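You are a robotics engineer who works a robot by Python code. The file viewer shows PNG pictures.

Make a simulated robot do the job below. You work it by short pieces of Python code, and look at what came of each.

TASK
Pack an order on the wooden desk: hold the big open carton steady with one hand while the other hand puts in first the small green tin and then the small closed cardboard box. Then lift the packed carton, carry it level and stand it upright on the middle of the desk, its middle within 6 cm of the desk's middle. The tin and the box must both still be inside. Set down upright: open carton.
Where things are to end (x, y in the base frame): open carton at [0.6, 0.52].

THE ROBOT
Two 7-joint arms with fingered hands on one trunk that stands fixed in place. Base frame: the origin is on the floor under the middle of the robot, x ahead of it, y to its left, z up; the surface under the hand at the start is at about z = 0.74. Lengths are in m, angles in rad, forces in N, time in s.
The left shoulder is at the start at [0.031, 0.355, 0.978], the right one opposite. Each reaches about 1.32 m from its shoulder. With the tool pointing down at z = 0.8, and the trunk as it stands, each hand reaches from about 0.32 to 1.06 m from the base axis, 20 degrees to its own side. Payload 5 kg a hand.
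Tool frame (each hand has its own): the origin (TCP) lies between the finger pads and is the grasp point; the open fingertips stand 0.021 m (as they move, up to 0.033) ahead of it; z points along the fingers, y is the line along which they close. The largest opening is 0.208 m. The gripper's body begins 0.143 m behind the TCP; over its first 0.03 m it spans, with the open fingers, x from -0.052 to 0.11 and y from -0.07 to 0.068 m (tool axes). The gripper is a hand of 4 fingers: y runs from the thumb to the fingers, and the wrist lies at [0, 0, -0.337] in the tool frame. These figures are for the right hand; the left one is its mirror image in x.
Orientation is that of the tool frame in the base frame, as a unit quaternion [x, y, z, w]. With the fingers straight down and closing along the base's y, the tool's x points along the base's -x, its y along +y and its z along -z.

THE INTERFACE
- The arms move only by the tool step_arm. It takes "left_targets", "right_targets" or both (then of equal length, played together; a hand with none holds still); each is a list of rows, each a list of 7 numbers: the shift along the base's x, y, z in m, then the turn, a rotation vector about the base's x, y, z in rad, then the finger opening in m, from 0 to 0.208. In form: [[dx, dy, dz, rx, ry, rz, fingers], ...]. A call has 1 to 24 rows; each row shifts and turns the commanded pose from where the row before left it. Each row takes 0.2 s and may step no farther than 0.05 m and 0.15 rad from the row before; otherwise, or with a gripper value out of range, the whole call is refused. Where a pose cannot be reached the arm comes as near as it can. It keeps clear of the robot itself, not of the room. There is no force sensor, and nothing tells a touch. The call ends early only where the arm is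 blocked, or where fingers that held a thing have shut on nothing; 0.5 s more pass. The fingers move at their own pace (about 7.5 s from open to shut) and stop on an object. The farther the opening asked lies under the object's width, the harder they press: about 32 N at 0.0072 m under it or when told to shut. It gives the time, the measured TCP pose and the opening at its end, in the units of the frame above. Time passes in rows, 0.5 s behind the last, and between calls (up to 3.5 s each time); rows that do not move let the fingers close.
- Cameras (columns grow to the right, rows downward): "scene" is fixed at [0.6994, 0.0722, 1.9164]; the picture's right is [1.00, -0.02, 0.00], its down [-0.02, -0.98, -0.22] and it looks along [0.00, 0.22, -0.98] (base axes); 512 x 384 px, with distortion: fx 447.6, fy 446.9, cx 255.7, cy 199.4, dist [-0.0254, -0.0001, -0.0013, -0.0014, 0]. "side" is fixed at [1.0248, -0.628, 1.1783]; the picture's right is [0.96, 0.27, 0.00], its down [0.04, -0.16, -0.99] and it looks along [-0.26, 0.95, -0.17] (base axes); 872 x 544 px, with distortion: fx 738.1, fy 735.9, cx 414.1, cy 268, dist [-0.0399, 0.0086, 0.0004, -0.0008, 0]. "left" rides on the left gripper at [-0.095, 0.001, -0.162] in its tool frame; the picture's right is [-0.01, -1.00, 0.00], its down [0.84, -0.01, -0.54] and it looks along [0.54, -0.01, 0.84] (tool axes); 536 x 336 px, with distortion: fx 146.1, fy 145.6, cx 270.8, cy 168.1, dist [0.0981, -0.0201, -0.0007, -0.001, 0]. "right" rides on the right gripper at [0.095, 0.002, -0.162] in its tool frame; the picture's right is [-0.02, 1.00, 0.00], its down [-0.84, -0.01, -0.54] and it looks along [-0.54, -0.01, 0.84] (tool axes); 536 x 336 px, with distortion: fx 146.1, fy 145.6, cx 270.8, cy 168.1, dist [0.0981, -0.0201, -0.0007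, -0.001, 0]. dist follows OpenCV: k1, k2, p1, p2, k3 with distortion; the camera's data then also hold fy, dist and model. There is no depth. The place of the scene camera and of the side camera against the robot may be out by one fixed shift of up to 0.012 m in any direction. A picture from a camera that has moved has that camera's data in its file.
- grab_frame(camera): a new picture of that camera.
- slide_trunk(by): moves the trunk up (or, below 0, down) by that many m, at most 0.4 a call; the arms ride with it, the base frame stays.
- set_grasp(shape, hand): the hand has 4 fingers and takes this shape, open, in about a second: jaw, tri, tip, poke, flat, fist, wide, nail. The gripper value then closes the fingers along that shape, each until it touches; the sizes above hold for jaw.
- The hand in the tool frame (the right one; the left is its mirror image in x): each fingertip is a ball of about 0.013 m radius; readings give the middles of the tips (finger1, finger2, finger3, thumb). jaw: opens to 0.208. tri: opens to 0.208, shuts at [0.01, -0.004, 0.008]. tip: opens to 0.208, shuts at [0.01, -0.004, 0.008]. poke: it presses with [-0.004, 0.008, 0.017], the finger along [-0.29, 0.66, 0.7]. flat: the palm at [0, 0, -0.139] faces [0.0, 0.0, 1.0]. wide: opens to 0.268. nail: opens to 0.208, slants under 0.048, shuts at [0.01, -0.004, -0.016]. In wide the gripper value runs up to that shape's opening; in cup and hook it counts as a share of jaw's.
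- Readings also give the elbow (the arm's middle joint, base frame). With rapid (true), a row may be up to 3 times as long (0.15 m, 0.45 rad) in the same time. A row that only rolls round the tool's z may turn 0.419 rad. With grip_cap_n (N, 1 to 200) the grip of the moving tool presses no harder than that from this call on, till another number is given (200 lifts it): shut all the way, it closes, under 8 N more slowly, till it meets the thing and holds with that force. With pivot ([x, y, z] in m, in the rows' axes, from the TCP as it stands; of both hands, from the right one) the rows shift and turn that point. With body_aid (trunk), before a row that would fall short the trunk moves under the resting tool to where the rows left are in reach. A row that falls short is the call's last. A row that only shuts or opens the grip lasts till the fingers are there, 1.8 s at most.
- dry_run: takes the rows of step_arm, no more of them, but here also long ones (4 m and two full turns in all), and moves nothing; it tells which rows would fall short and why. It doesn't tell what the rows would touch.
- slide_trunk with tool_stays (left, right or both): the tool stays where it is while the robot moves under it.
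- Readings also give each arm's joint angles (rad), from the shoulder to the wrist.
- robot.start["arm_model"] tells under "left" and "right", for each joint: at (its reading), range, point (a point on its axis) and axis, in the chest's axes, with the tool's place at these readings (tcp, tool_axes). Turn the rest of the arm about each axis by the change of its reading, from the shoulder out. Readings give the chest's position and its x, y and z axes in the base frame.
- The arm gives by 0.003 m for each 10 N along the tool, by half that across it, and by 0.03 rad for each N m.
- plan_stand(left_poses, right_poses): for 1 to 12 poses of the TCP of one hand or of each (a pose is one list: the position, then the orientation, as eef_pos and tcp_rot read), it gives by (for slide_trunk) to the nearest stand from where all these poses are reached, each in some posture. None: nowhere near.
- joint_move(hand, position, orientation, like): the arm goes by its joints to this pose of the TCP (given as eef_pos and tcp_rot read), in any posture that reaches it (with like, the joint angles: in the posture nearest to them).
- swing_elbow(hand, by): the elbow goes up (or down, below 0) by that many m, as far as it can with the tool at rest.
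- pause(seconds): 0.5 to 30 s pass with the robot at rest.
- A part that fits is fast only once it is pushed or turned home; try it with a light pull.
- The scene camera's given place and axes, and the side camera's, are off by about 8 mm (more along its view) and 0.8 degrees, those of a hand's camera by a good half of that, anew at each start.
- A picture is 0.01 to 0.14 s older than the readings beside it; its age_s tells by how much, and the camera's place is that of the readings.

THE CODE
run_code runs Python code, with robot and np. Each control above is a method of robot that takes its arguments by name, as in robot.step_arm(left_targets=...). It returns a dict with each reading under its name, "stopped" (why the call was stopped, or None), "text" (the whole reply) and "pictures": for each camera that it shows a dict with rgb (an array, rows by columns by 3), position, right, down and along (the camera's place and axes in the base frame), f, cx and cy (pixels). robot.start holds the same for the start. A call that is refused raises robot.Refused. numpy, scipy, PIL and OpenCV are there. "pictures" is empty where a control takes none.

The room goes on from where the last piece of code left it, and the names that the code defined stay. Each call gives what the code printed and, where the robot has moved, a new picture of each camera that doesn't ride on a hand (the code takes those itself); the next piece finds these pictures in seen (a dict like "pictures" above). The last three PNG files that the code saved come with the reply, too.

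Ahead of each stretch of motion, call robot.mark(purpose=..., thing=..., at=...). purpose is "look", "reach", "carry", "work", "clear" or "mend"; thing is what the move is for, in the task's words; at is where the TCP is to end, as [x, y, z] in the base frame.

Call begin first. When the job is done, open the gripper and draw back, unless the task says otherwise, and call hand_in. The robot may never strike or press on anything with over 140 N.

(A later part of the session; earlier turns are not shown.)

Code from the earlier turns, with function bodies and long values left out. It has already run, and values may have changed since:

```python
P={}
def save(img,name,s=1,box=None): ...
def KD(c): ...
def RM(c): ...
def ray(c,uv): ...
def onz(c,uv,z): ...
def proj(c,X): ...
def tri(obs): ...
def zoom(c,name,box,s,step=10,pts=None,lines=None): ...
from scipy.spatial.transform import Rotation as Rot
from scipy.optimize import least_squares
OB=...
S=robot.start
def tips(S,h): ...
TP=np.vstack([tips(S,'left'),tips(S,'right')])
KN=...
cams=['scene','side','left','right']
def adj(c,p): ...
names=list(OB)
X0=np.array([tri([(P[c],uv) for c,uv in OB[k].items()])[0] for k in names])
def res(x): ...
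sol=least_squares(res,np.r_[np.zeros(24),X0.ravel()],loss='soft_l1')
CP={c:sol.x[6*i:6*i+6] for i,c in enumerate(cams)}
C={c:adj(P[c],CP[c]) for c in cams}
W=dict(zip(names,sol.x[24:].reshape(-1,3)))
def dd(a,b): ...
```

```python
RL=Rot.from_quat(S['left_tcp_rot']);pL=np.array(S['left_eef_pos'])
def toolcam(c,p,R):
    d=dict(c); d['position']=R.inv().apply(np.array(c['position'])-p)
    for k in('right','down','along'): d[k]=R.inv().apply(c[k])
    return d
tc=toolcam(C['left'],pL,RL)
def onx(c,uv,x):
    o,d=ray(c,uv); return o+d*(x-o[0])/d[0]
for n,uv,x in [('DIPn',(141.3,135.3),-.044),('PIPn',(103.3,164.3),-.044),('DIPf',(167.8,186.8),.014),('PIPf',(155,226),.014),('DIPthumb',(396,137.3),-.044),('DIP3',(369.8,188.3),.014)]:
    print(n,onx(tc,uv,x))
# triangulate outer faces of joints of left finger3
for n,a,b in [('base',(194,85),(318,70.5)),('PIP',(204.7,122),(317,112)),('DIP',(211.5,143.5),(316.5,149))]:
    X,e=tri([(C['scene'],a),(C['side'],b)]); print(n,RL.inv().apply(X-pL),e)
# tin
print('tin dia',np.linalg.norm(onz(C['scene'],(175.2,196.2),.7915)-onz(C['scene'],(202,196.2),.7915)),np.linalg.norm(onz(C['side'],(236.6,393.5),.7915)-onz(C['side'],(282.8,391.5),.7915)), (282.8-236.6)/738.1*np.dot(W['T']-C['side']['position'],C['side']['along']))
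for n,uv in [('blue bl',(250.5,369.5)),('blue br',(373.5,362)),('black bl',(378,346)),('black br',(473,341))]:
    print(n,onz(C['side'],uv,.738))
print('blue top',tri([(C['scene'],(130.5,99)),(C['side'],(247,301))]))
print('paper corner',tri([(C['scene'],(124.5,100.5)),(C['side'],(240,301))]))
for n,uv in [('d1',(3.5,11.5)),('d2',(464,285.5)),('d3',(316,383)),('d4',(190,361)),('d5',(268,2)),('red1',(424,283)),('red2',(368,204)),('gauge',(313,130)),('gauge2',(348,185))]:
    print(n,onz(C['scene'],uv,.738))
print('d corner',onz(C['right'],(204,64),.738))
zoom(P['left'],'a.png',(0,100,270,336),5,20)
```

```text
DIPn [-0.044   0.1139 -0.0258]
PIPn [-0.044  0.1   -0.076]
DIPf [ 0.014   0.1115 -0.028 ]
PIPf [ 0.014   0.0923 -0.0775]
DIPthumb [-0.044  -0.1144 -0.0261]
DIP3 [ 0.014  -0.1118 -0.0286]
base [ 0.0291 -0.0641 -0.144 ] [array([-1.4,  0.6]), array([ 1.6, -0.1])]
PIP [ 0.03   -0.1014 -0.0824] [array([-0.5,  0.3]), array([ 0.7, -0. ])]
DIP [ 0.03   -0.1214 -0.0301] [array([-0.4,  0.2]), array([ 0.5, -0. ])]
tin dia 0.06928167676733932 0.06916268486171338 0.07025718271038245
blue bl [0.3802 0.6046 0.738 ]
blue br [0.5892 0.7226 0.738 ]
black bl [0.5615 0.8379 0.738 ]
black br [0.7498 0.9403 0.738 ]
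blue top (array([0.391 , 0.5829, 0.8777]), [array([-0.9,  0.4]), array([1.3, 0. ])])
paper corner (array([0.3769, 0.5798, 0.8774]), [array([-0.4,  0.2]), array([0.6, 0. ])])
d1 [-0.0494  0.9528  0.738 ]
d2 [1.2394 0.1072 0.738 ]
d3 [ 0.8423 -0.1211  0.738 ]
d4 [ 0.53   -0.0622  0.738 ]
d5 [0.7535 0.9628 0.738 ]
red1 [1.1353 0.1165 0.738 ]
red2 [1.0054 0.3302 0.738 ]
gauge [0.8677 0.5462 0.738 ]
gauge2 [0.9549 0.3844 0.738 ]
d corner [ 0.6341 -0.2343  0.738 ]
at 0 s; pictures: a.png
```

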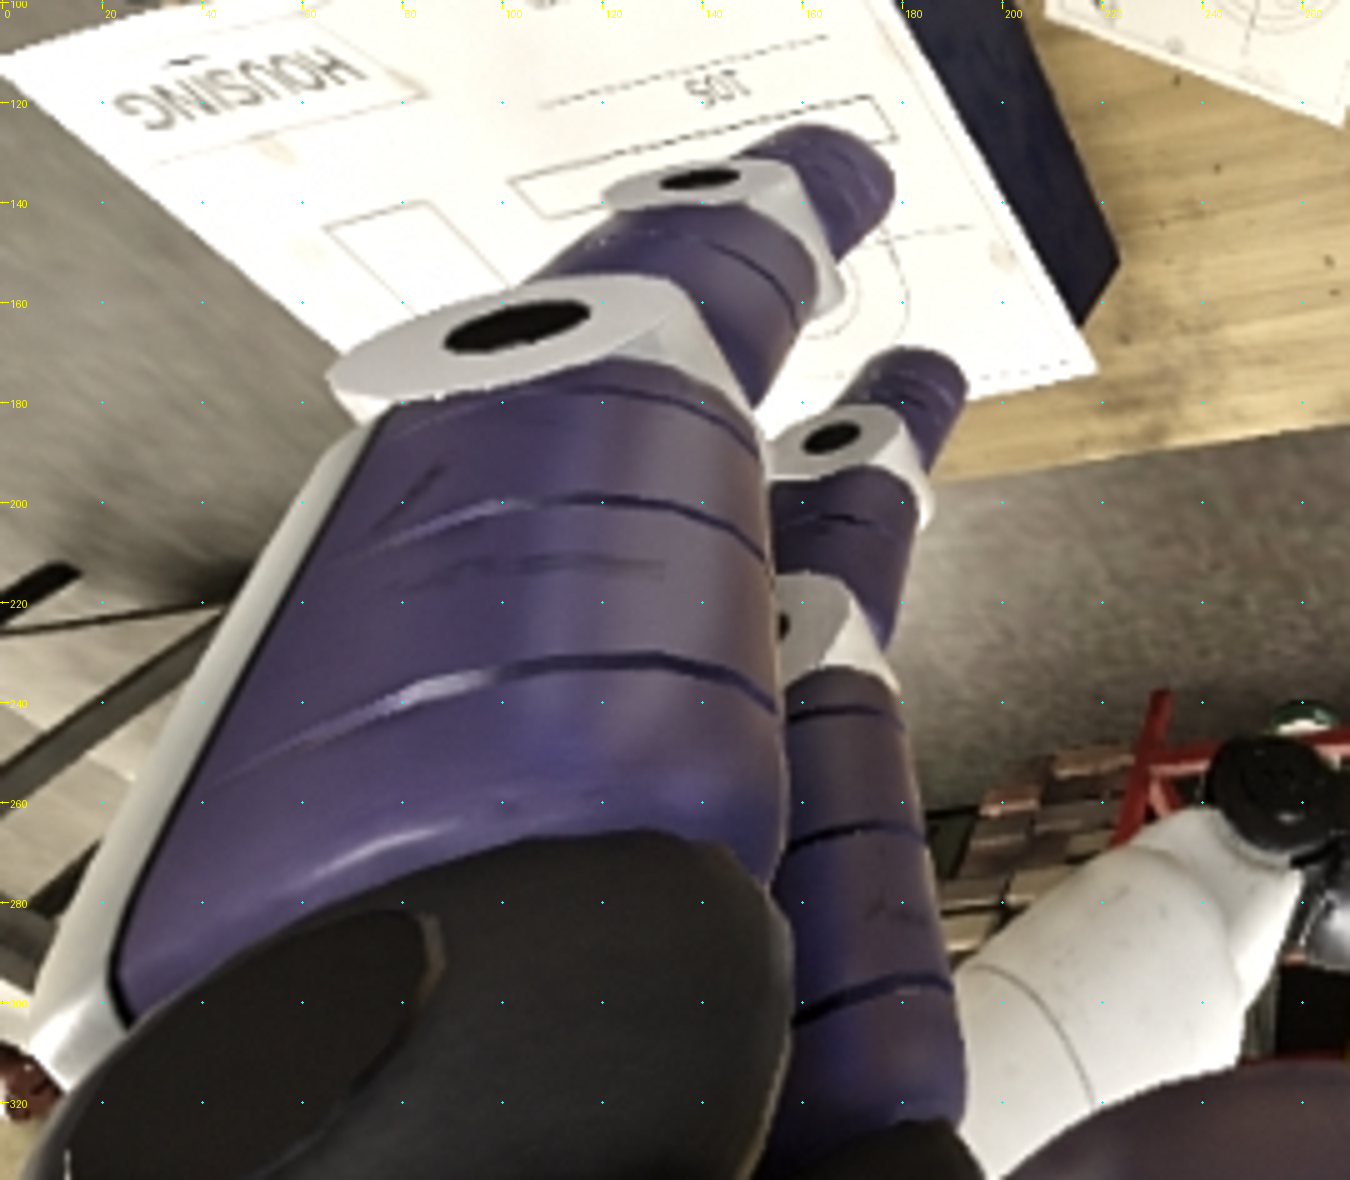

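```python
ZD=0.738
cc=np.mean([W[k] for k in['C1','C2','C3','C4']],0); cyaw=np.radians(24.8)
U=np.array([np.cos(cyaw),np.sin(cyaw),0]);V=np.array([-U[1],U[0],0]);Z=np.array([0,0,1.])
cc0=np.array([cc[0],cc[1],0]); print(cc)
def ori(yaw,lean,roll=0,side=0):
    # lean: fingers swing from straight down toward the yaw direction
    return Rot.from_euler('z',yaw,degrees=True)*Rot.from_euler('x',side,degrees=True)*Rot.from_euler('y',180-lean,degrees=True)*Rot.from_euler('z',roll,degrees=True)
print(ori(19,0).as_quat(),ori(24.8,70).as_matrix())
def pose(p,R): return [float(x) for x in list(p)+list(R.as_quat())]
for lean in [0,4,7,10,13]:
    r=robot.plan_stand(left_poses=[pose(cc0+Z*z,ori(24.8,lean)) for z in (0.79,1.0)])
    print(lean,r['text'])
for roll in [0,180]:
    r=robot.plan_stand(right_poses=[pose(cc0-0.045*U+Z*.815,ori(24.8,70,roll)),pose([.57,.485,.815],ori(50,70,roll))]); print(r['text'])
```

```text
[1.0024 0.1149 0.8779]
[-0.165   0.9863  0.      0.    ] [[-0.3105 -0.4195  0.853 ]
 [-0.1435  0.9078  0.3942]
 [-0.9397  0.     -0.342 ]]
0 by: None
4 by: None
7 by: None
10 by: None
13 by: None
by: 0.0
by: 0.0
at 0 s; pictures: scene, side
```

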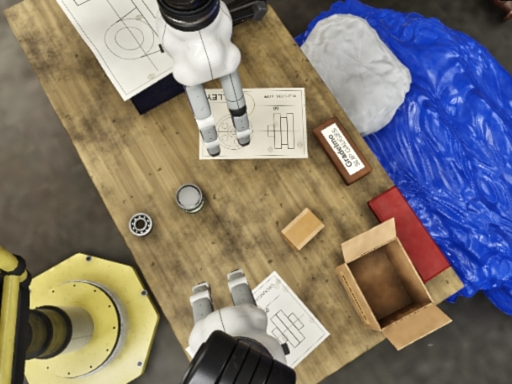

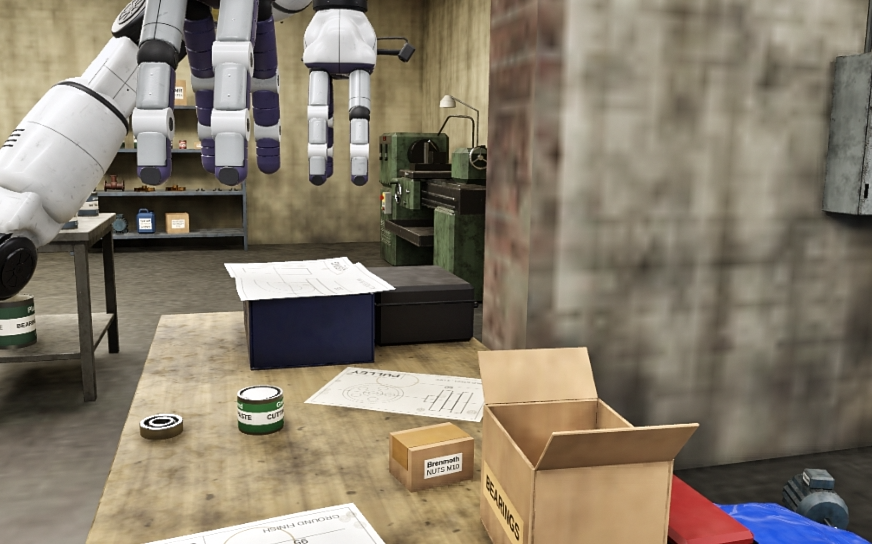

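```python
def ps(**k):
    t=robot.plan_stand(**k); return t.get('by',t['text'])
for z in (0.79,0.85,0.94,1.0):
    print(z,[(lean,ps(left_poses=[pose(cc0+Z*z,ori(24.8,lean))])) for lean in [0,5,8,11,14,18,22,26]])
for z in (0.79,0.94):
    print(z,[(d,ps(left_poses=[pose(cc0-d*U+Z*z,ori(24.8,0))])) for d in [.03,.06,.08,.1,.12,.15,.2]])
```

```text
0.79 [(0, None), (5, None), (8, None), (11, None), (14, None), (18, 0.0), (22, 0.0), (26, 0.0)]
0.85 [(0, None), (5, None), (8, None), (11, None), (14, None), (18, 0.2), (22, 0.0), (26, 0.0)]
0.94 [(0, None), (5, None), (8, None), (11, None), (14, None), (18, None), (22, 0.2), (26, 0.2)]
1.0 [(0, None), (5, None), (8, None), (11, None), (14, None), (18, None), (22, 0.2), (26, 0.2)]
0.79 [(0.03, None), (0.06, None), (0.08, None), (0.1, None), (0.12, 0.0), (0.15, 0.0), (0.2, 0.0)]
0.94 [(0.03, None), (0.06, None), (0.08, None), (0.1, None), (0.12, 0.2), (0.15, 0.2), (0.2, 0.2)]
at 0 s; pictures: scene, side
```

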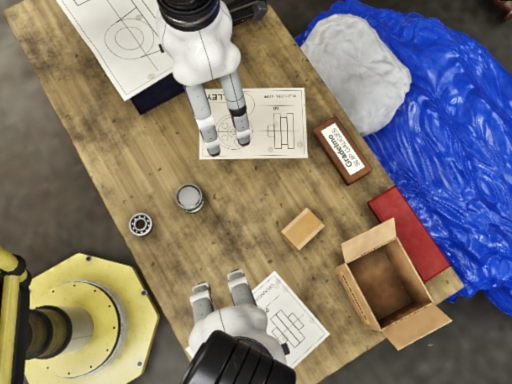

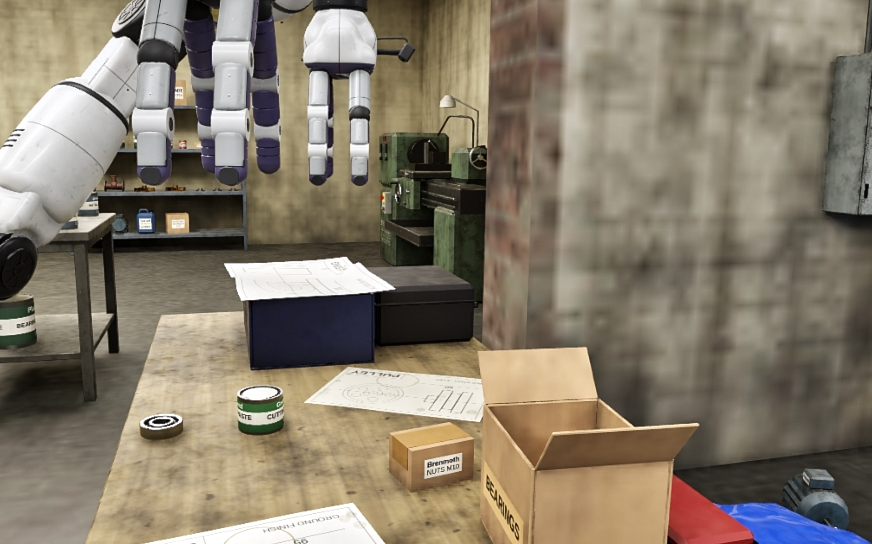

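```python
AM=S['arm_model']
def fk(h,q,chest=None):
    m=AM[h]; pts=np.array(m['point']);ax=np.array(m['axis']);ax=ax/np.linalg.norm(ax,axis=1)[:,None]
    R=np.eye(3);t=np.zeros(3);PP=[];AA=[]
    for i in range(7):
        PP.append(R@pts[i]+t);AA.append(R@ax[i])
        Ri=Rot.from_rotvec(ax[i]*(q[i]-m['at'][i])).as_matrix()
        t=t+R@(pts[i]-Ri@pts[i]);R=R@Ri
    cp,cR=chest if chest else (np.array(S['chest position']),np.array(S['chest axes']).T)
    p=cR@(R@np.array(m['tcp'])+t)+cp; Rt=cR@R@np.array(m['tool_axes']).T
    return p,Rot.from_matrix(Rt),np.array(PP)@cR.T+cp,np.array(AA)@cR.T
for h in('left','right'):
    p,R,PP,AA=fk(h,S[h+'_joint angles']);print(p,R.as_quat(),PP[[1,3,5]])
def row(p0,R0,p1,R1,g): return [float(x) for x in list(np.array(p1)-p0)+list((R1*R0.inv()).as_rotvec())+[g]]
sh=fk('left',S['left_joint angles'])[2][1]
for z in (0.79,0.97):
  for lean in [0,5,8,10,12,15,18]:
    p=cc0+Z*z;R=ori(24.8,lean)
    r=robot.dry_run(left_targets=[row(pL,RL,p,R,.2)])
    print(z,lean,round(np.linalg.norm(p+R.apply([0,0,-.337])-sh),3),r['text'])
```

```text
[0.6145 0.4786 1.1304] [-0.1637  0.9865 -0.0007  0.0006] [[0.0314 0.3554 0.9785]
 [0.1804 0.6407 1.3753]
 [0.614  0.4791 1.4675]]
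[ 0.6751 -0.0006  1.1555] [-0.1641  0.9864 -0.0001 -0.0007] [[ 0.0314 -0.3552  0.9785]
 [ 0.4458 -0.352   1.2774]
 [ 0.6755 -0.0005  1.4927]]
0.79 0 1.011 left hand would fall short: row 1 (row 1: joint 1, 2 at its end (1 is at the shoulder); short by 0.361 m and 0.052 rad; no clear posture reaches the last pose from here; it does with the tool turned by [-0.471, -0.227, 0.0] rad about the base axes; with body_aid the robot looks for a place from which the rows are in reach)
left fingertips at the last pose, as now bent (base frame): [[0.98, 0.233, 0.781], [0.928, 0.209, 0.781], [1.025, -0.004, 0.781], [1.078, 0.02, 0.781]]
0.79 5 0.989 left hand would fall short: row 1 (row 1: joint 2 at its end (1 is at the shoulder); short by 0.352 m and 0.07 rad; no clear posture reaches the last pose from here; it does with the tool turned by [-0.087, -0.244, -0.017] rad about the base axes; with body_aid the robot looks for a place from which the rows are in reach)
left fingertips at the last pose, as now bent (base frame): [[0.981, 0.233, 0.784], [0.928, 0.209, 0.779], [1.026, -0.004, 0.779], [1.079, 0.02, 0.784]]
0.79 8 0.975 left hand would fall short: row 1 (row 1: joint 1, 2 at its end (1 is at the shoulder); short by 0.341 m and 0.105 rad; another posture of the arm reaches the last pose; with body_aid the robot looks for a place from which the rows are in reach)
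left fingertips at the last pose, as now bent (base frame): [[0.981, 0.233, 0.785], [0.929, 0.209, 0.777], [1.027, -0.003, 0.777], [1.079, 0.021, 0.785]]
0.79 10 0.966 left hand would fall short: row 1 (row 1: joint 2 at its end (1 is at the shoulder); short by 0.341 m and 0.105 rad; another posture of the arm reaches the last pose; with body_aid the robot looks for a place from which the rows are in reach)
left fingertips at the last pose, as now bent (base frame): [[0.981, 0.233, 0.786], [0.929, 0.209, 0.776], [1.027, -0.003, 0.776], [1.079, 0.021, 0.786]]
0.79 12 0.957 left hand would fall short: row 1 (row 1: joint 2 at its end (1 is at the shoulder); short by 0.338 m and 0.122 rad; another posture of the arm reaches the last pose; with body_aid the robot looks for a place from which the rows are in reach)
left fingertips at the last pose, as now bent (base frame): [[0.981, 0.233, 0.788], [0.93, 0.21, 0.775], [1.028, -0.003, 0.775], [1.079, 0.021, 0.788]]
0.79 15 0.944 left hand would fall short: row 1 (row 1: joint 1, 2 at its end (1 is at the shoulder); short by 0.329 m and 0.14 rad; another posture of the arm reaches the last pose; with body_aid the robot looks for a place from which the rows are in reach)
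left fingertips at the last pose, as now bent (base frame): [[0.981, 0.233, 0.789], [0.931, 0.21, 0.774], [1.028, -0.003, 0.774], [1.079, 0.021, 0.789]]
0.79 18 0.931 left hand would fall short: row 1 (row 1: joint 1, 2 at its end (1 is at the shoulder); short by 0.325 m and 0.175 rad; another posture of the arm reaches the last pose; with body_aid the robot looks for a place from which the rows are in reach)
left fingertips at the last pose, as now bent (base frame): [[0.981, 0.233, 0.791], [0.931, 0.21, 0.773], [1.029, -0.002, 0.773], [1.079, 0.021, 0.791]]
0.97 0 1.053 left hand would fall short: row 1 (row 1: joint 2, 6 at its end (1 is at the shoulder); short by 0.355 m and 0.052 rad; no clear posture reaches the last pose from here; it does with the tool turned by [-0.175, -0.489, 0.0] rad about the base axes; with body_aid the robot looks for a place from which the rows are in reach)
left fingertips at the last pose, as now bent (base frame): [[0.98, 0.233, 0.961], [0.928, 0.209, 0.961], [1.025, -0.004, 0.961], [1.078, 0.02, 0.961]]
0.97 5 1.031 left hand would fall short: row 1 (row 1: joint 2 at its end (1 is at the shoulder); short by 0.349 m and 0.087 rad; no clear posture reaches the last pose from here; it does with the tool turned by [-0.175, -0.489, -0.035] rad about the base axes; with body_aid the robot looks for a place from which the rows are in reach)
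left fingertips at the last pose, as now bent (base frame): [[0.981, 0.233, 0.964], [0.928, 0.209, 0.959], [1.026, -0.004, 0.959], [1.079, 0.02, 0.964]]
0.97 8 1.018 left hand would fall short: row 1 (row 1: joint 2 at its end (1 is at the shoulder); short by 0.345 m and 0.105 rad; the last pose is in reach with the trunk moved by 0.2 m; with body_aid the robot looks for a place from which the rows are in reach)
left fingertips at the last pose, as now bent (base frame): [[0.981, 0.233, 0.965], [0.929, 0.209, 0.957], [1.027, -0.003, 0.957], [1.079, 0.021, 0.965]]
0.97 10 1.009 left hand would fall short: row 1 (row 1: joint 2 at its end (1 is at the shoulder); short by 0.342 m and 0.122 rad; the last pose is in reach with the trunk moved by 0.15 m; with body_aid the robot looks for a place from which the rows are in reach)
left fingertips at the last pose, as now bent (base frame): [[0.981, 0.233, 0.966], [0.929, 0.209, 0.956], [1.027, -0.003, 0.956], [1.079, 0.021, 0.966]]
0.97 12 1.0 left hand would fall short: row 1 (row 1: joint 2 at its end (1 is at the shoulder); short by 0.339 m and 0.14 rad; the last pose is in reach with the trunk moved by 0.1 m; with body_aid the robot looks for a place from which the rows are in reach)
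left fingertips at the last pose, as now bent (base frame): [[0.981, 0.233, 0.968], [0.93, 0.21, 0.955], [1.028, -0.003, 0.955], [1.079, 0.021, 0.968]]
0.97 15 0.986 left hand would fall short: row 1 (row 1: joint 2 at its end (1 is at the shoulder); short by 0.335 m and 0.157 rad; the last pose is in reach with the trunk moved by 0.05 m; with body_aid the robot looks for a place from which the rows are in reach)
left fingertips at the last pose, as now bent (base frame): [[0.981, 0.233, 0.969], [0.931, 0.21, 0.954], [1.028, -0.003, 0.954], [1.079, 0.021, 0.969]]
0.97 18 0.973 left hand would fall short: row 1 (row 1: joint 2 at its end (1 is at the shoulder); short by 0.33 m and 0.192 rad; another posture of the arm reaches the last pose; with body_aid the robot looks for a place from which the rows are in reach)
left fingertips at the last pose, as now bent (base frame): [[0.981, 0.233, 0.971], [0.931, 0.21, 0.953], [1.029, -0.002, 0.953], [1.079, 0.021, 0.971]]
at 0 s; pictures: scene, side
```

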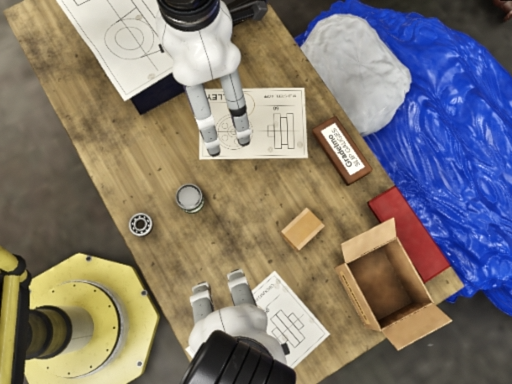

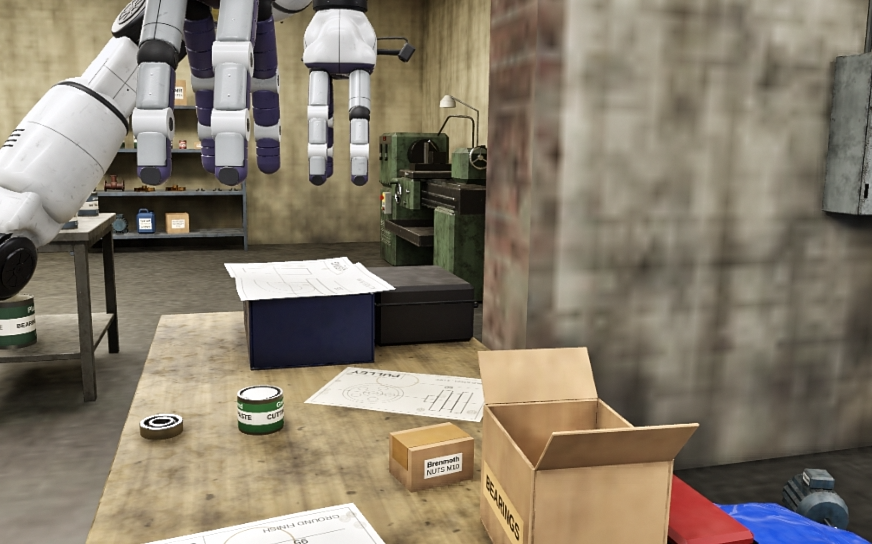

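```python
robot.mark(purpose='reach',thing='big open carton',at=[0.955,0.093,0.818])
r=robot.slide_trunk(by=0.21,tool_stays='both'); print(r['text']); ST=r
```

```text
clock: 3.7
left_eef_pos: [0.6137, 0.479, 1.1296]
left_tcp_rot: [-0.165, 0.986, 0.0, -0.001]
left_gripper_width: 0.2078
left_shape: jaw
left_fingertips: [[-0.0292, 0.1167, 0.0078], [0.0294, 0.1166, 0.0087], [0.0286, -0.1166, 0.0074], [-0.0285, -0.1167, 0.0085]]
left_joint angles: [-0.38, 2.407, 0.473, 1.803, -0.833, 1.365, -0.724]
left_elbow: [0.1959, 0.6826, 1.5424]
right_eef_pos: [0.6755, 0.0007, 1.1552]
right_tcp_rot: [-0.165, 0.986, 0.0, 0.0]
right_gripper_width: 0.2081
right_shape: jaw
right_fingertips: [[0.0288, 0.1162, 0.0084], [-0.0289, 0.1163, 0.0094], [-0.0286, -0.1169, 0.0089], [0.029, -0.1179, 0.0079]]
right_joint angles: [1.99, 0.201, -1.55, 1.379, 1.958, -1.747, -0.682]
right_elbow: [0.4851, -0.4212, 1.3973]
trunk travel left (down, up): [-0.567, 0.054]
chest position: [0.0002, -0.0009, 1.1892]
chest axes: [[1.0, 0.0, -0.001], [0.0, 1.0, 0.0001], [0.001, -0.0001, 1.0]]
at 4 s; pictures: scene, side
```

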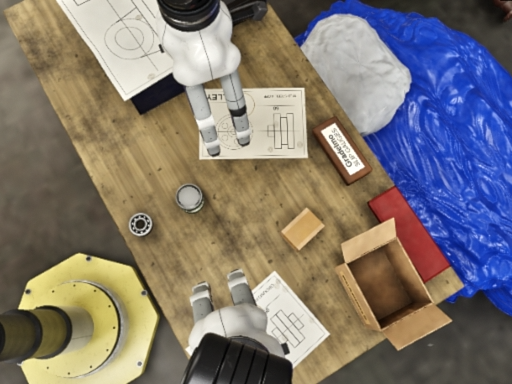

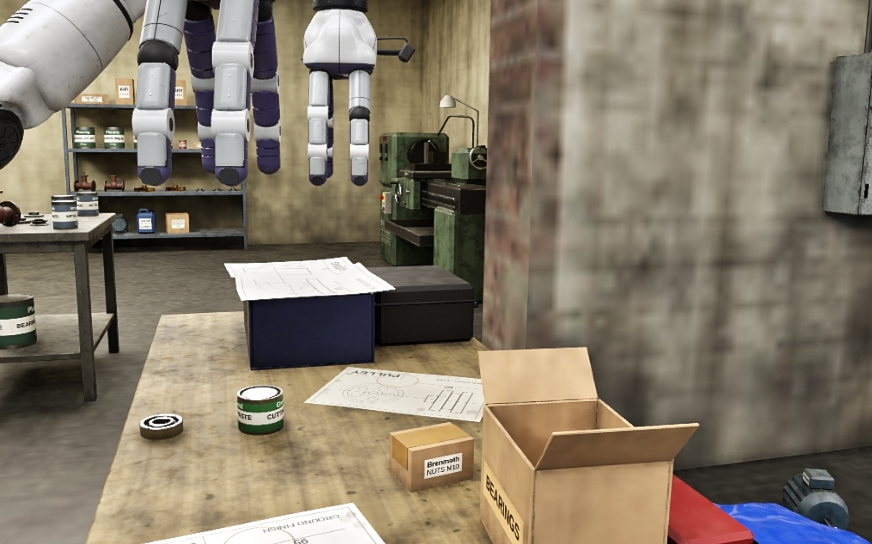

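```python
from scipy.spatial.transform import Slerp
def cur(h): return np.array(ST[h+'_eef_pos']),Rot.from_quat(ST[h+'_tcp_rot'])
def chest(): return np.array(ST['chest position']),np.array(ST['chest axes']).T
def ease(n,a=.25,b=.25):
    t=(np.arange(400)+.5)/400; v=np.minimum(1,np.minimum(t/a+.15 if a else 1,(1-t)/b+.15 if b else 1))*np.ones(400)
    s=np.r_[0,np.cumsum(v)]/v.sum(); return np.interp(np.linspace(0,1,n+1),np.linspace(0,1,401),s)
def bez(pts,m=300):
    t=np.linspace(0,1,m)[:,None]; Q=[np.array(p,float)[None]+0*t for p in pts]
    while len(Q)>1: Q=[a*(1-t)+b*t for a,b in zip(Q,Q[1:])]
    return Q[0]
def path(curve,R0,R1,n,rot=(0,1),a=.25,b=.25):
    L=np.r_[0,np.cumsum(np.linalg.norm(np.diff(curve,axis=0),axis=1))]; s=ease(n,a,b)
    Pp=np.array([np.interp(s*L[-1],L,curve[:,i]) for i in range(3)]).T
    f=np.clip((s-rot[0])/(rot[1]-rot[0]),0,1)
    return Pp,Slerp([0,1],Rot.concatenate([R0,R1]))(f)
def rows(Pp,Rs,g):
    g=np.broadcast_to(g,len(Pp)-1)
    out=[row(Pp[i],Rs[i],Pp[i+1],Rs[i+1],g[i]) for i in range(len(Pp)-1)]
    A=np.array(out); print('rows',len(out),'max step',np.linalg.norm(A[:,:3],axis=1).max().round(4),np.linalg.norm(A[:,3:6],axis=1).max().round(3))
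    return out
RG=ori(24.8,70); pG=cc0-0.050*U+Z*0.818; pPre=pG-0.075*U+0.008*Z
p0,R0=cur('right')
Pp,Rs=path(bez([p0,pPre-0.10*U+0.05*Z,pPre]),R0,RG,16,rot=(0,.92))
rR=rows(Pp,Rs,.208)
print((Pp+Rs.apply([.11,0,-.173]))[:,2])
print(robot.dry_run(right_targets=rR)['text'])
for yaw in (35,45,52):
    Rd=ori(yaw,70);Ud=np.array([np.cos(np.radians(yaw)),np.sin(np.radians(yaw)),0]);pD=np.array([.6,.52,.818])-.05*Ud
    print(yaw,robot.dry_run(right_targets=rR+[row(pPre,RG,pG,RG,.2),[0,0,.06,0,0,0,.17],row(pG,RG,pD,Rd,.17),[0,0,-.06,0,0,0,.17],list(-.09*Ud+.03*Z)+[0,0,0,.2]])['text'])
def ik(h,p,R,q0,eh=None,w=0.02):
    lo,hi=np.array(AM[h]['range']).T
    def f(q):
        a,b,PP,_=fk(h,q,chest()); r=list(a-p)+list(.3*(b*R.inv()).as_rotvec())+list(1e-4*(q-q0))
        if eh is not None: r.append(w*(PP[3][2]-eh))
        return r
    s=least_squares(f,np.clip(q0,lo+1e-3,hi-1e-3),bounds=(lo,hi)); a,b,PP,_=fk(h,s.x,chest())
    return s.x,np.linalg.norm(s.fun[:6]),PP[3]
tin=np.array([W['T'][0],W['T'][1],0])
rng=np.random.default_rng(0)
lo,hi=np.array(AM['left']['range']).T
for nm,p,R in [('pre',tin+Z*1.03,ori(24.8,13)),('in',cc0+.01*U+Z*.795,ori(24.8,13))]:
    for i in range(14):
        q,e,el=ik('left',p,R,rng.uniform(lo,hi))
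        if e<1e-3: print(nm,q.round(2),el)
```

```text
rows 16 max step 0.0308 0.102
[1.3282 1.3173 1.2963 1.2645 1.223  1.1795 1.135  1.0896 1.0438 0.9977 0.9518 0.9063 0.862  0.8204 0.7946 0.7858 0.7818]
every row is in reach
right fingertips at the last pose, as now bent (base frame): [[0.838, 0.166, 0.796], [0.856, 0.175, 0.85], [0.954, -0.036, 0.85], [0.935, -0.046, 0.796]]
35 every row is in reach
right fingertips at the last pose, as now bent (base frame): [[0.417, 0.533, 0.818], [0.433, 0.544, 0.872], [0.566, 0.354, 0.872], [0.55, 0.342, 0.818]]
45 every row is in reach
right fingertips at the last pose, as now bent (base frame): [[0.417, 0.501, 0.818], [0.431, 0.515, 0.872], [0.595, 0.351, 0.872], [0.581, 0.336, 0.818]]
52 every row is in reach
right fingertips at the last pose, as now bent (base frame): [[0.421, 0.479, 0.818], [0.433, 0.495, 0.872], [0.616, 0.352, 0.872], [0.604, 0.335, 0.818]]
pre [ 2.73  0.71 -2.52  2.29 -1.18  1.1  -0.01] [0.2066 0.6709 1.5444]
pre [-0.59  2.29  0.85  2.29 -1.28  1.29  0.06] [0.238  0.7192 1.473 ]
pre [ 1.58  0.95 -1.15  2.29 -1.52  1.93  0.17] [0.3435 0.7498 1.2056]
pre [ 1.48  0.92 -1.04  2.29  1.6  -1.99 -2.97] [0.3535 0.7415 1.1775]
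pre [-0.3   2.57  0.47  2.29 -1.07  0.95 -0.1 ] [0.1825 0.6177 1.5959]
pre [-0.61  2.28  0.88  2.29 -1.29  1.31  0.07] [0.2418 0.7237 1.4642]
in [ 1.53 -0.01 -1.68  0.56  1.45 -1.36  2.61] [0.5287 0.3103 1.1644]
in [ 1.65 -0.06 -2.14  0.56 -1.23  1.22 -0.55] [0.5272 0.2942 1.2089]
in [ 1.22 -0.32  0.09  0.56 -0.33 -1.61  2.21] [0.4888 0.1989 1.0576]
in [ 1.6  -0.03 -1.94  0.56 -1.44  1.28 -0.54] [0.5286 0.3037 1.1903]
in [ 1.27 -0.13 -0.62  0.56 -2.75  1.6  -0.72] [0.5095 0.2671 1.0709]
at 4 s; pictures: scene, side
```

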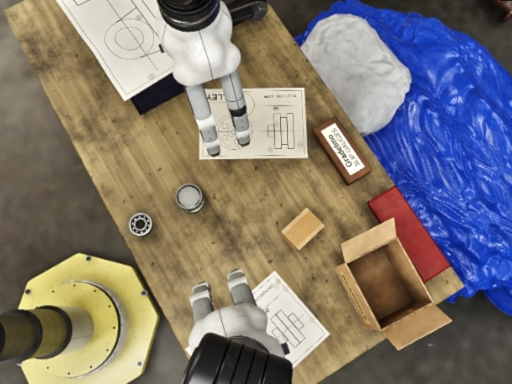

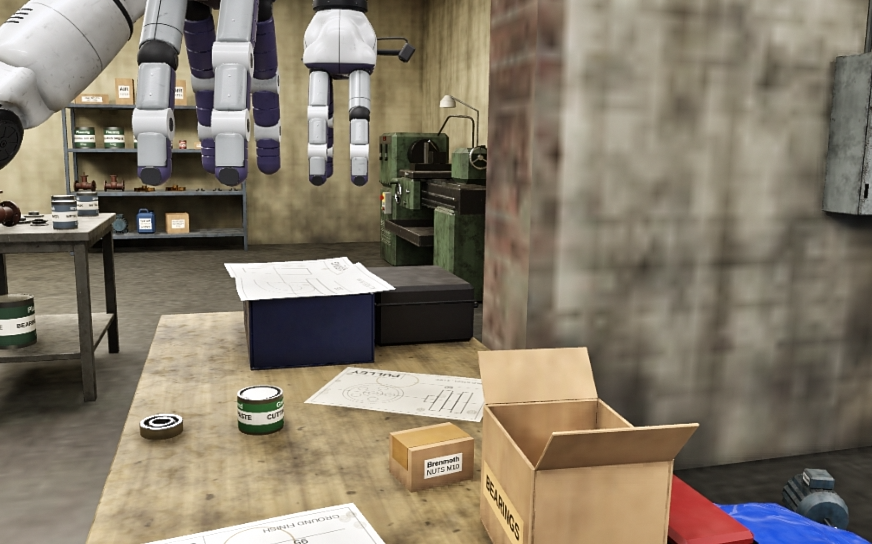

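```python
robot.mark(purpose='reach',thing='big open carton',at=[float(x) for x in pG])
r=robot.step_arm(right_targets=rR); print(r['text']); ST=r
def shot(c):
    p=robot.grab_frame(camera=c)['pictures'][c]
    if c in('scene','side'): return adj(p,CP[c])
    pp,R=cur(c); d=dict(p); t=TC[c]; d['position']=pp+R.apply(t['position'])
    for k in('right','down','along'): d[k]=R.apply(t[k])
    return d
TC={h:toolcam(C[h],np.array(S[h+'_eef_pos']),Rot.from_quat(S[h+'_tcp_rot'])) for h in('left','right')}
def boxlines(c,yaw,a,b,z0,z1):
    e=np.array([np.cos(yaw),np.sin(yaw),0]);f=np.array([-e[1],e[0],0]);c=np.array([c[0],c[1],0])
    K=[c+sa*a/2*e+sb*b/2*f for sa,sb in[(-1,-1),(1,-1),(1,1),(-1,1)]];L=[]
    for i in range(4): L+=[(K[i]+Z*z0,K[i-1]+Z*z0),(K[i]+Z*z1,K[i-1]+Z*z1),(K[i]+Z*z0,K[i]+Z*z1)]
    return L
CL=boxlines(cc,cyaw,.139,.169,ZD,.878)
rc=shot('right'); zoom(rc,'a.png',(100,20,440,300),4,20,lines=CL)
zoom(shot('scene'),'b.png',(220,180,470,384),5,20,lines=CL,pts=tips(ST,'right'))
```

```text
clock: 7.4
left_eef_pos: [0.6138, 0.4793, 1.1299]
left_tcp_rot: [-0.165, 0.986, 0.0, -0.001]
left_gripper_width: 0.2078
left_shape: jaw
left_fingertips: [[-0.0292, 0.1167, 0.0078], [0.0294, 0.1166, 0.0087], [0.0286, -0.1166, 0.0074], [-0.0285, -0.1167, 0.0085]]
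left_joint angles: [-0.38, 2.407, 0.473, 1.803, -0.833, 1.365, -0.726]
left_elbow: [0.1959, 0.6827, 1.5395]
right_eef_pos: [0.8894, 0.061, 0.8264]
right_tcp_rot: [-0.174, 0.801, 0.123, 0.56]
right_gripper_width: 0.2081
right_shape: jaw
right_fingertips: [[0.0288, 0.1162, 0.0084], [-0.0289, 0.1163, 0.0094], [-0.0286, -0.1169, 0.0089], [0.029, -0.1179, 0.0079]]
right_joint angles: [1.388, 0.372, -1.841, 1.733, -0.016, -0.934, 0.126]
right_elbow: [0.4969, -0.5068, 1.0868]
right joints allow a turn about the tool's z of: [4.189, -3.84]
trunk travel left (down, up): [-0.567, 0.054]
chest position: [0.0002, -0.0008, 1.1893]
chest axes: [[1.0, 0.0, -0.001], [0.0, 1.0, 0.0], [0.001, 0.0, 1.0]]
at 7 s; pictures: scene, side, a.png, b.png
```

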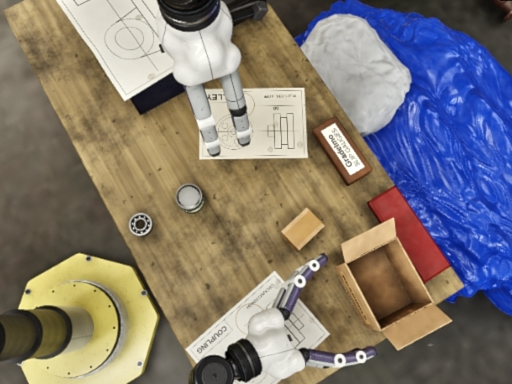

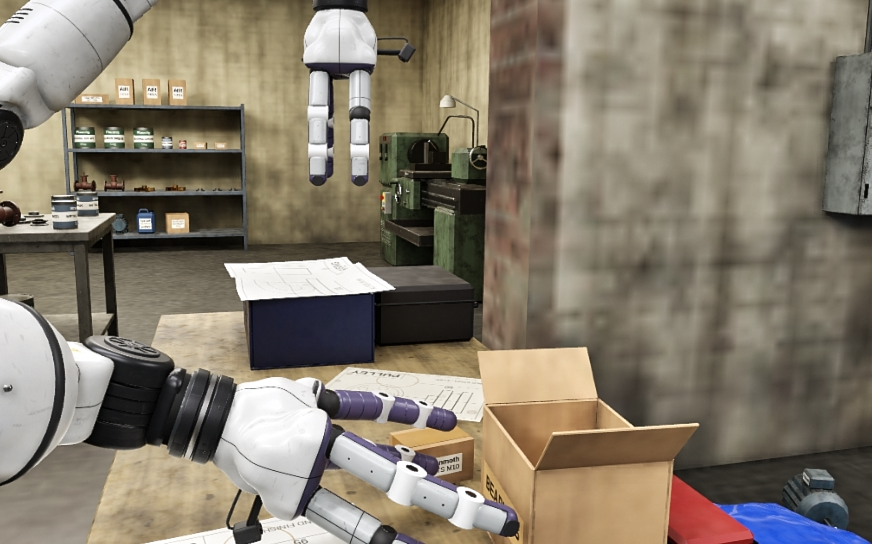

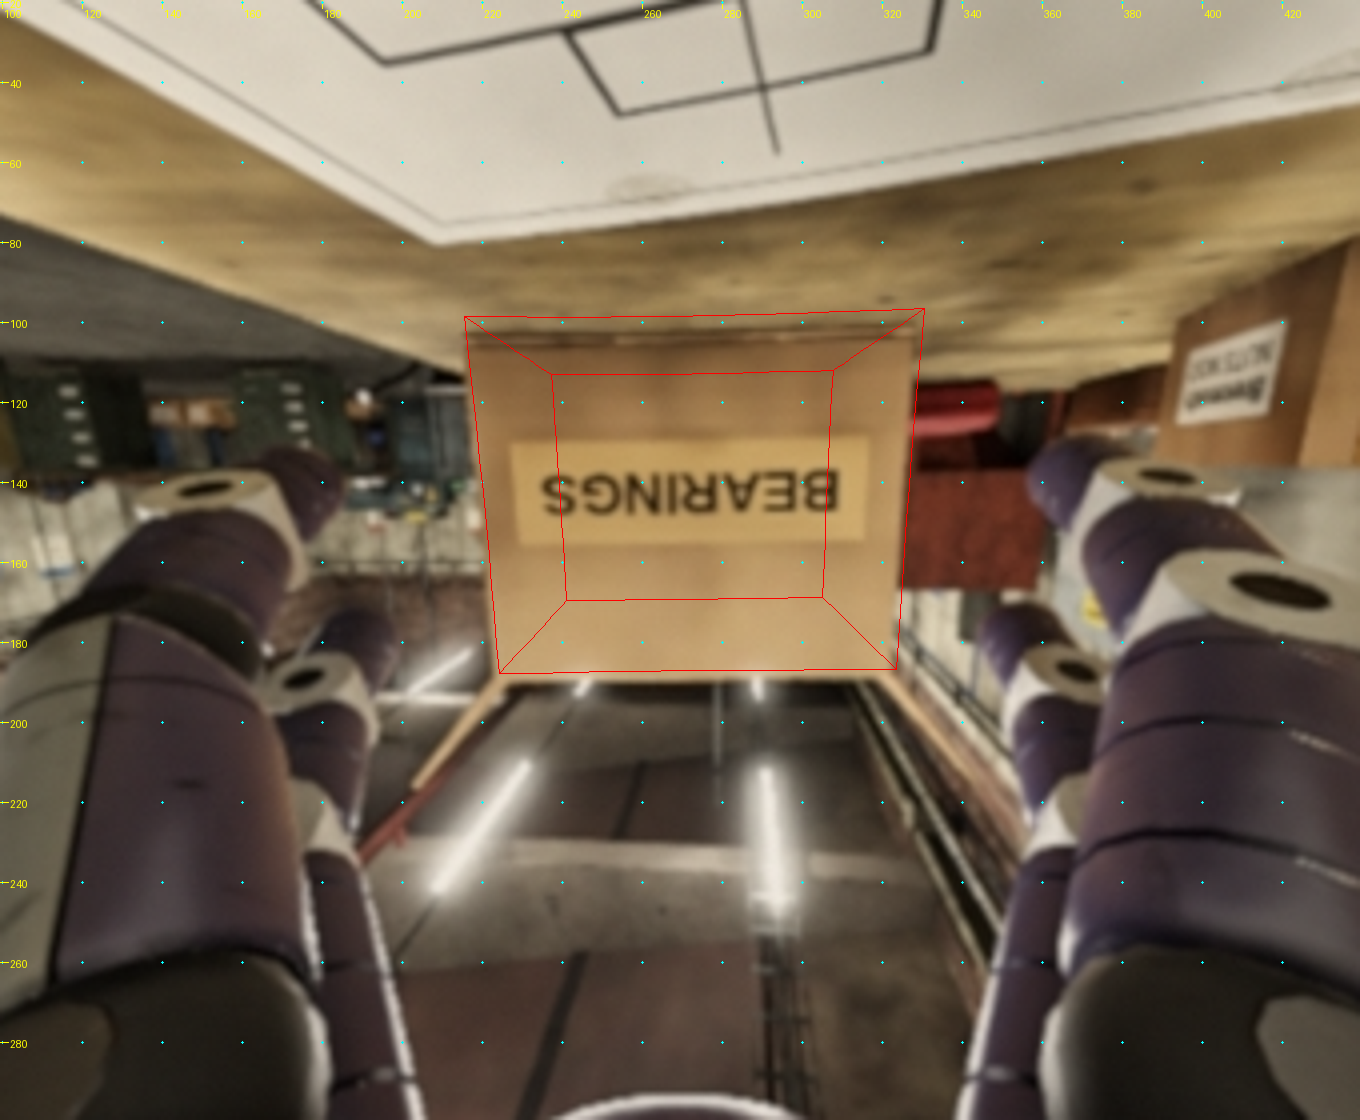

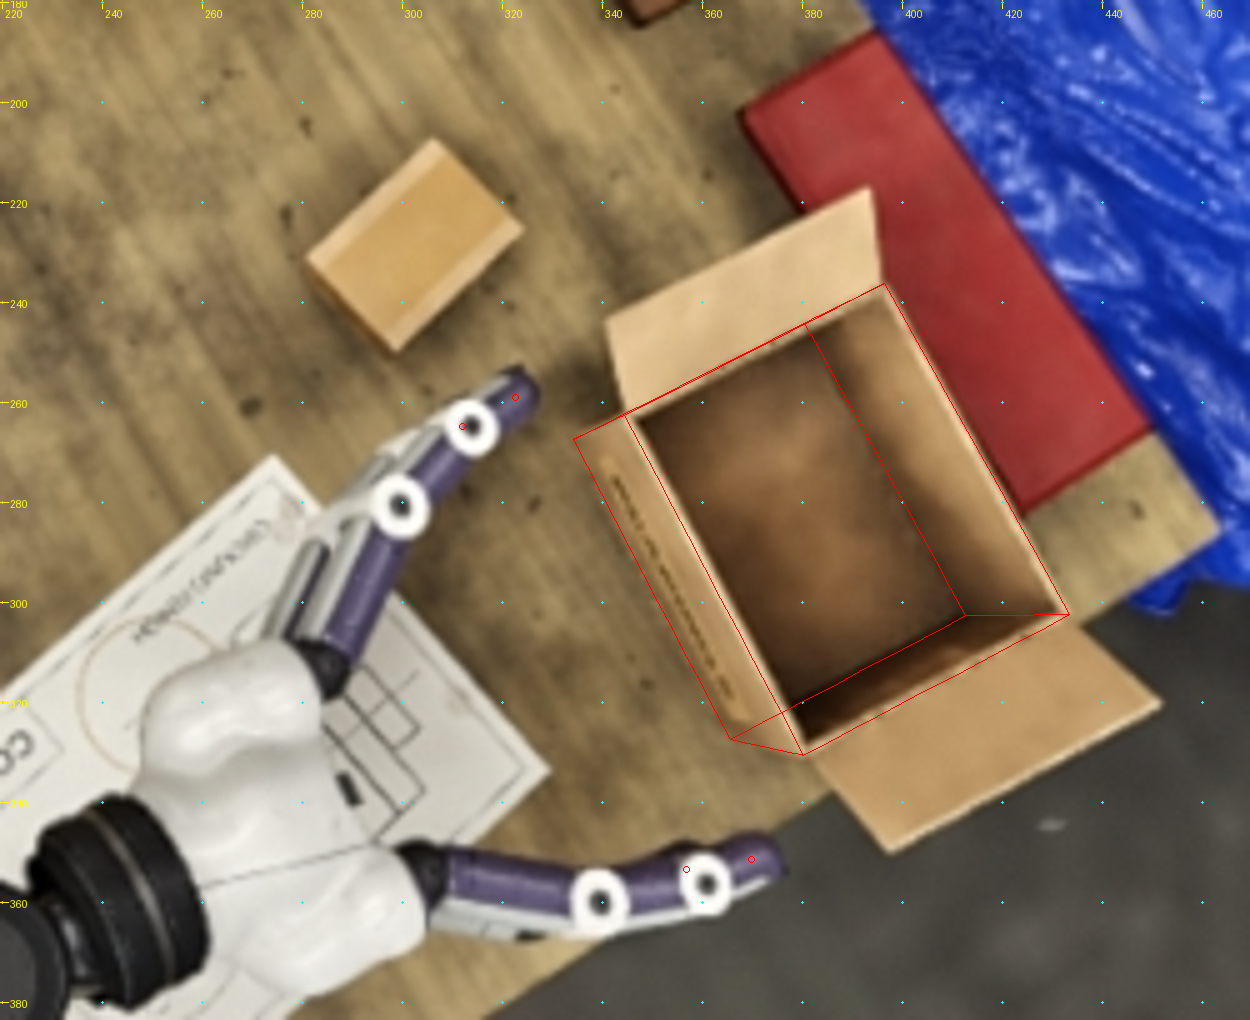

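```python
TC0={h:toolcam(P[h],np.array(S[h+'_eef_pos']),Rot.from_quat(S[h+'_tcp_rot'])) for h in('left','right')}
def tocam(t,pp,R):
    d=dict(t); d['position']=pp+R.apply(t['position'])
    for k in('right','down','along'): d[k]=R.apply(t[k])
    return d
VW={h:(h,np.array(S[h+'_eef_pos']),Rot.from_quat(S[h+'_tcp_rot'])) for h in('left','right')}
VW['r2']=('right',*cur('right'))
for k,uv in dict(CR=(208.5,80.5),C1b=(327.5,100.7),C1=(322,189),C4=(222.5,190.5)).items(): OB[k]['r2']=uv
OB['C4b']=dict(scene=(365.5,327.3),r2=(216,102.7))
t2=tips(ST,'right')
KN+=[('scene',t2[1],(322.3,257.8)),('scene',t2[2],(371,351)),('side',t2[1],(446,421)),('side',t2[2],(504,522))]
KT=[('right',S['right_fingertips'][i],uv) for i,uv in enumerate([(367.5,139.5),(354,179),(188.5,179.5),(173,142.5)])]+[('left',S['left_fingertips'][i],uv) for i,uv in enumerate([(166,136),(183.5,178.5),(354.5,179),(371,138)])]
def bundle():
    global CP,TC,W,C
    names=list(OB); vn=list(VW); nv=len(vn)
    def cam(x):
        T={h:adj(TC0[h],x[6*i:6*i+6]) for i,h in[(2,'left'),(3,'right')]}
        D={c:adj(P[c],x[6*i:6*i+6]) for i,c in enumerate(cams[:2])}
        for j,v in enumerate(vn):
            h,pp,R=VW[v]; e=x[24+6*j:30+6*j]; D[v]=tocam(T[h],pp+e[:3],Rot.from_rotvec(e[3:])*R)
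        return T,D
    o=24+6*nv
    D0=cam(np.zeros(o))[1]
    X0=np.array([W[k] if k in W else tri([(D0[c],uv) for c,uv in OB[k].items()])[0] for k in names])
    def res(x):
        T,D=cam(x);X=x[o:].reshape(-1,3); r=[]
        for c in D:
            idx=[i for i,k in enumerate(names) if c in OB[k]]
            r+=list(((proj(D[c],X[idx])-np.array([OB[names[i]][c] for i in idx]))/0.6).ravel())
        for c,Y,uv in KN: r+=list((proj(D[c],Y)[0]-uv)/1.3)
        for c,Y,uv in KT: r+=list((proj(T[c],Y)[0]-uv)/1.5)
        for i,c in enumerate(cams):
            s=1 if i<2 else .55
            r+=list(x[6*i:6*i+3]/(0.008*s))+list(x[6*i+3:6*i+6]/(0.012*s))
        r+=list((x[24:o].reshape(-1,6)/([.0006]*3+[.002]*3)).ravel())
        zz=[X[names.index(k)][2] for k in ['PNL','PNR','PFL','CT','CR','B1b','C1b','C4b']]
        r+=list((np.array(zz)-np.mean(zz))/0.0007)
        return np.array(r)
    s=least_squares(res,np.r_[np.zeros(o),X0.ravel()],loss='soft_l1',x_scale=.01)
    print(s.x[:o].reshape(-1,6),np.sqrt(np.mean(s.fun**2)),np.abs(s.fun).max())
    TC,C=cam(s.x);CP={c:s.x[6*i:6*i+6] for i,c in enumerate(cams)};W=dict(zip(names,s.x[o:].reshape(-1,3)))
    print('carton',np.mean([W[k] for k in['C1','C2','C3','C4']],0),'box',np.mean([W[k] for k in['B1','B2','B3','B4']],0),'tin',W['T'],'desk',W['PNL'][2],W['C1b'][2])
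    for a,b in [('C1','C2'),('C4','C3'),('C4','C1'),('C3','C2'),('B1','B2'),('B4','B1'),('PNL','PNR'),('PNL','PFL')]: dd(a,b)
bundle()
```

```text
[[ 0.002  -0.0006 -0.0042  0.0137  0.0044 -0.0058]
 [ 0.0031  0.0041 -0.0102  0.0024 -0.0119 -0.0087]
 [ 0.0031 -0.0022  0.0034 -0.0005 -0.0025  0.0083]
 [ 0.0037 -0.0004 -0.0006  0.0035  0.003  -0.001 ]
 [ 0.0001 -0.0001  0.      0.0001 -0.0002 -0.0006]
 [ 0.0003 -0.0001 -0.0001 -0.0004 -0.0005 -0.0004]
 [-0.0001  0.0002 -0.0001 -0.0004  0.0003  0.0005]] 0.5502013402536468 3.261830055922985
carton [1.0003 0.1137 0.8802] box [0.8191 0.259  0.7953] tin [0.5291 0.3507 0.7933] desk 0.7404364751127716 0.7411282684580939
C1 C2 0.1375 24.5 [0.1252 0.057  0.0009]
C4 C3 0.1392 24.8 [ 0.1264  0.0584 -0.0001]
C4 C1 0.1695 114.5 [-0.0704  0.1542  0.0001]
C3 C2 0.1687 115.1 [-0.0716  0.1528  0.0011]
B1 B2 0.0911 42.0 [ 0.0677  0.061  -0.0003]
B4 B1 0.0654 131.5 [-0.0433  0.049  -0.0004]
PNL PNR 0.2979 -0.5 [ 0.2979 -0.0025 -0.    ]
PNL PFL 0.2093 89.6 [0.0016 0.2093 0.0001]
at 7 s; pictures: none, as the robot has not moved
```

```python
ZD=.7404
cc=np.mean([W[k] for k in['C1','C2','C3','C4']],0);cc0=np.array([cc[0],cc[1],0])
CL=boxlines(cc,cyaw,.1385,.169,ZD,.880)
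pG=cc0-0.050*U+Z*0.820
p0,R0=cur('right')
Pp,Rs=path(bez([p0,pG]),R0,RG,6)
rr=rows(Pp,Rs,[.208]*4+[.203,.197])+[[0]*6+[.155]]
r=robot.step_arm(right_targets=rr,grip_cap_n=25); print(r['text']); ST=r
zoom(shot('right'),'a.png',(100,20,440,300),3,20,lines=CL)
zoom(shot('scene'),'b.png',(220,180,470,384),5,20,lines=CL,pts=tips(ST,'right'))
```

```text
rows 6 max step 0.0149 0.001
clock: 10.1
left_eef_pos: [0.6138, 0.4792, 1.13]
left_tcp_rot: [-0.165, 0.986, 0.0, -0.001]
left_gripper_width: 0.2078
left_shape: jaw
left_fingertips: [[-0.0292, 0.1167, 0.0078], [0.0294, 0.1166, 0.0087], [0.0286, -0.1166, 0.0074], [-0.0285, -0.1167, 0.0085]]
left_joint angles: [-0.38, 2.407, 0.473, 1.803, -0.833, 1.367, -0.726]
left_elbow: [0.1958, 0.6843, 1.5383]
right_eef_pos: [0.9541, 0.0932, 0.82]
right_tcp_rot: [-0.179, 0.8, 0.126, 0.559]
right_gripper_width: 0.1658
right_shape: jaw
right_fingertips: [[0.0303, 0.0934, 0.0102], [-0.0288, 0.0934, 0.0102], [-0.029, -0.0935, 0.01], [0.029, -0.0924, 0.0101]]
right_joint angles: [1.388, 0.276, -1.834, 1.52, 0.017, -0.806, 0.112]
right_elbow: [0.5068, -0.4607, 1.0857]
right joints allow a turn about the tool's z of: [3.84, -3.84]
trunk travel left (down, up): [-0.567, 0.054]
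chest position: [0.0002, -0.0008, 1.1888]
chest axes: [[1.0, 0.0, -0.001], [0.0, 1.0, 0.0], [0.001, 0.0, 1.0]]
at 10 s; pictures: scene, side, a.png, b.png
```

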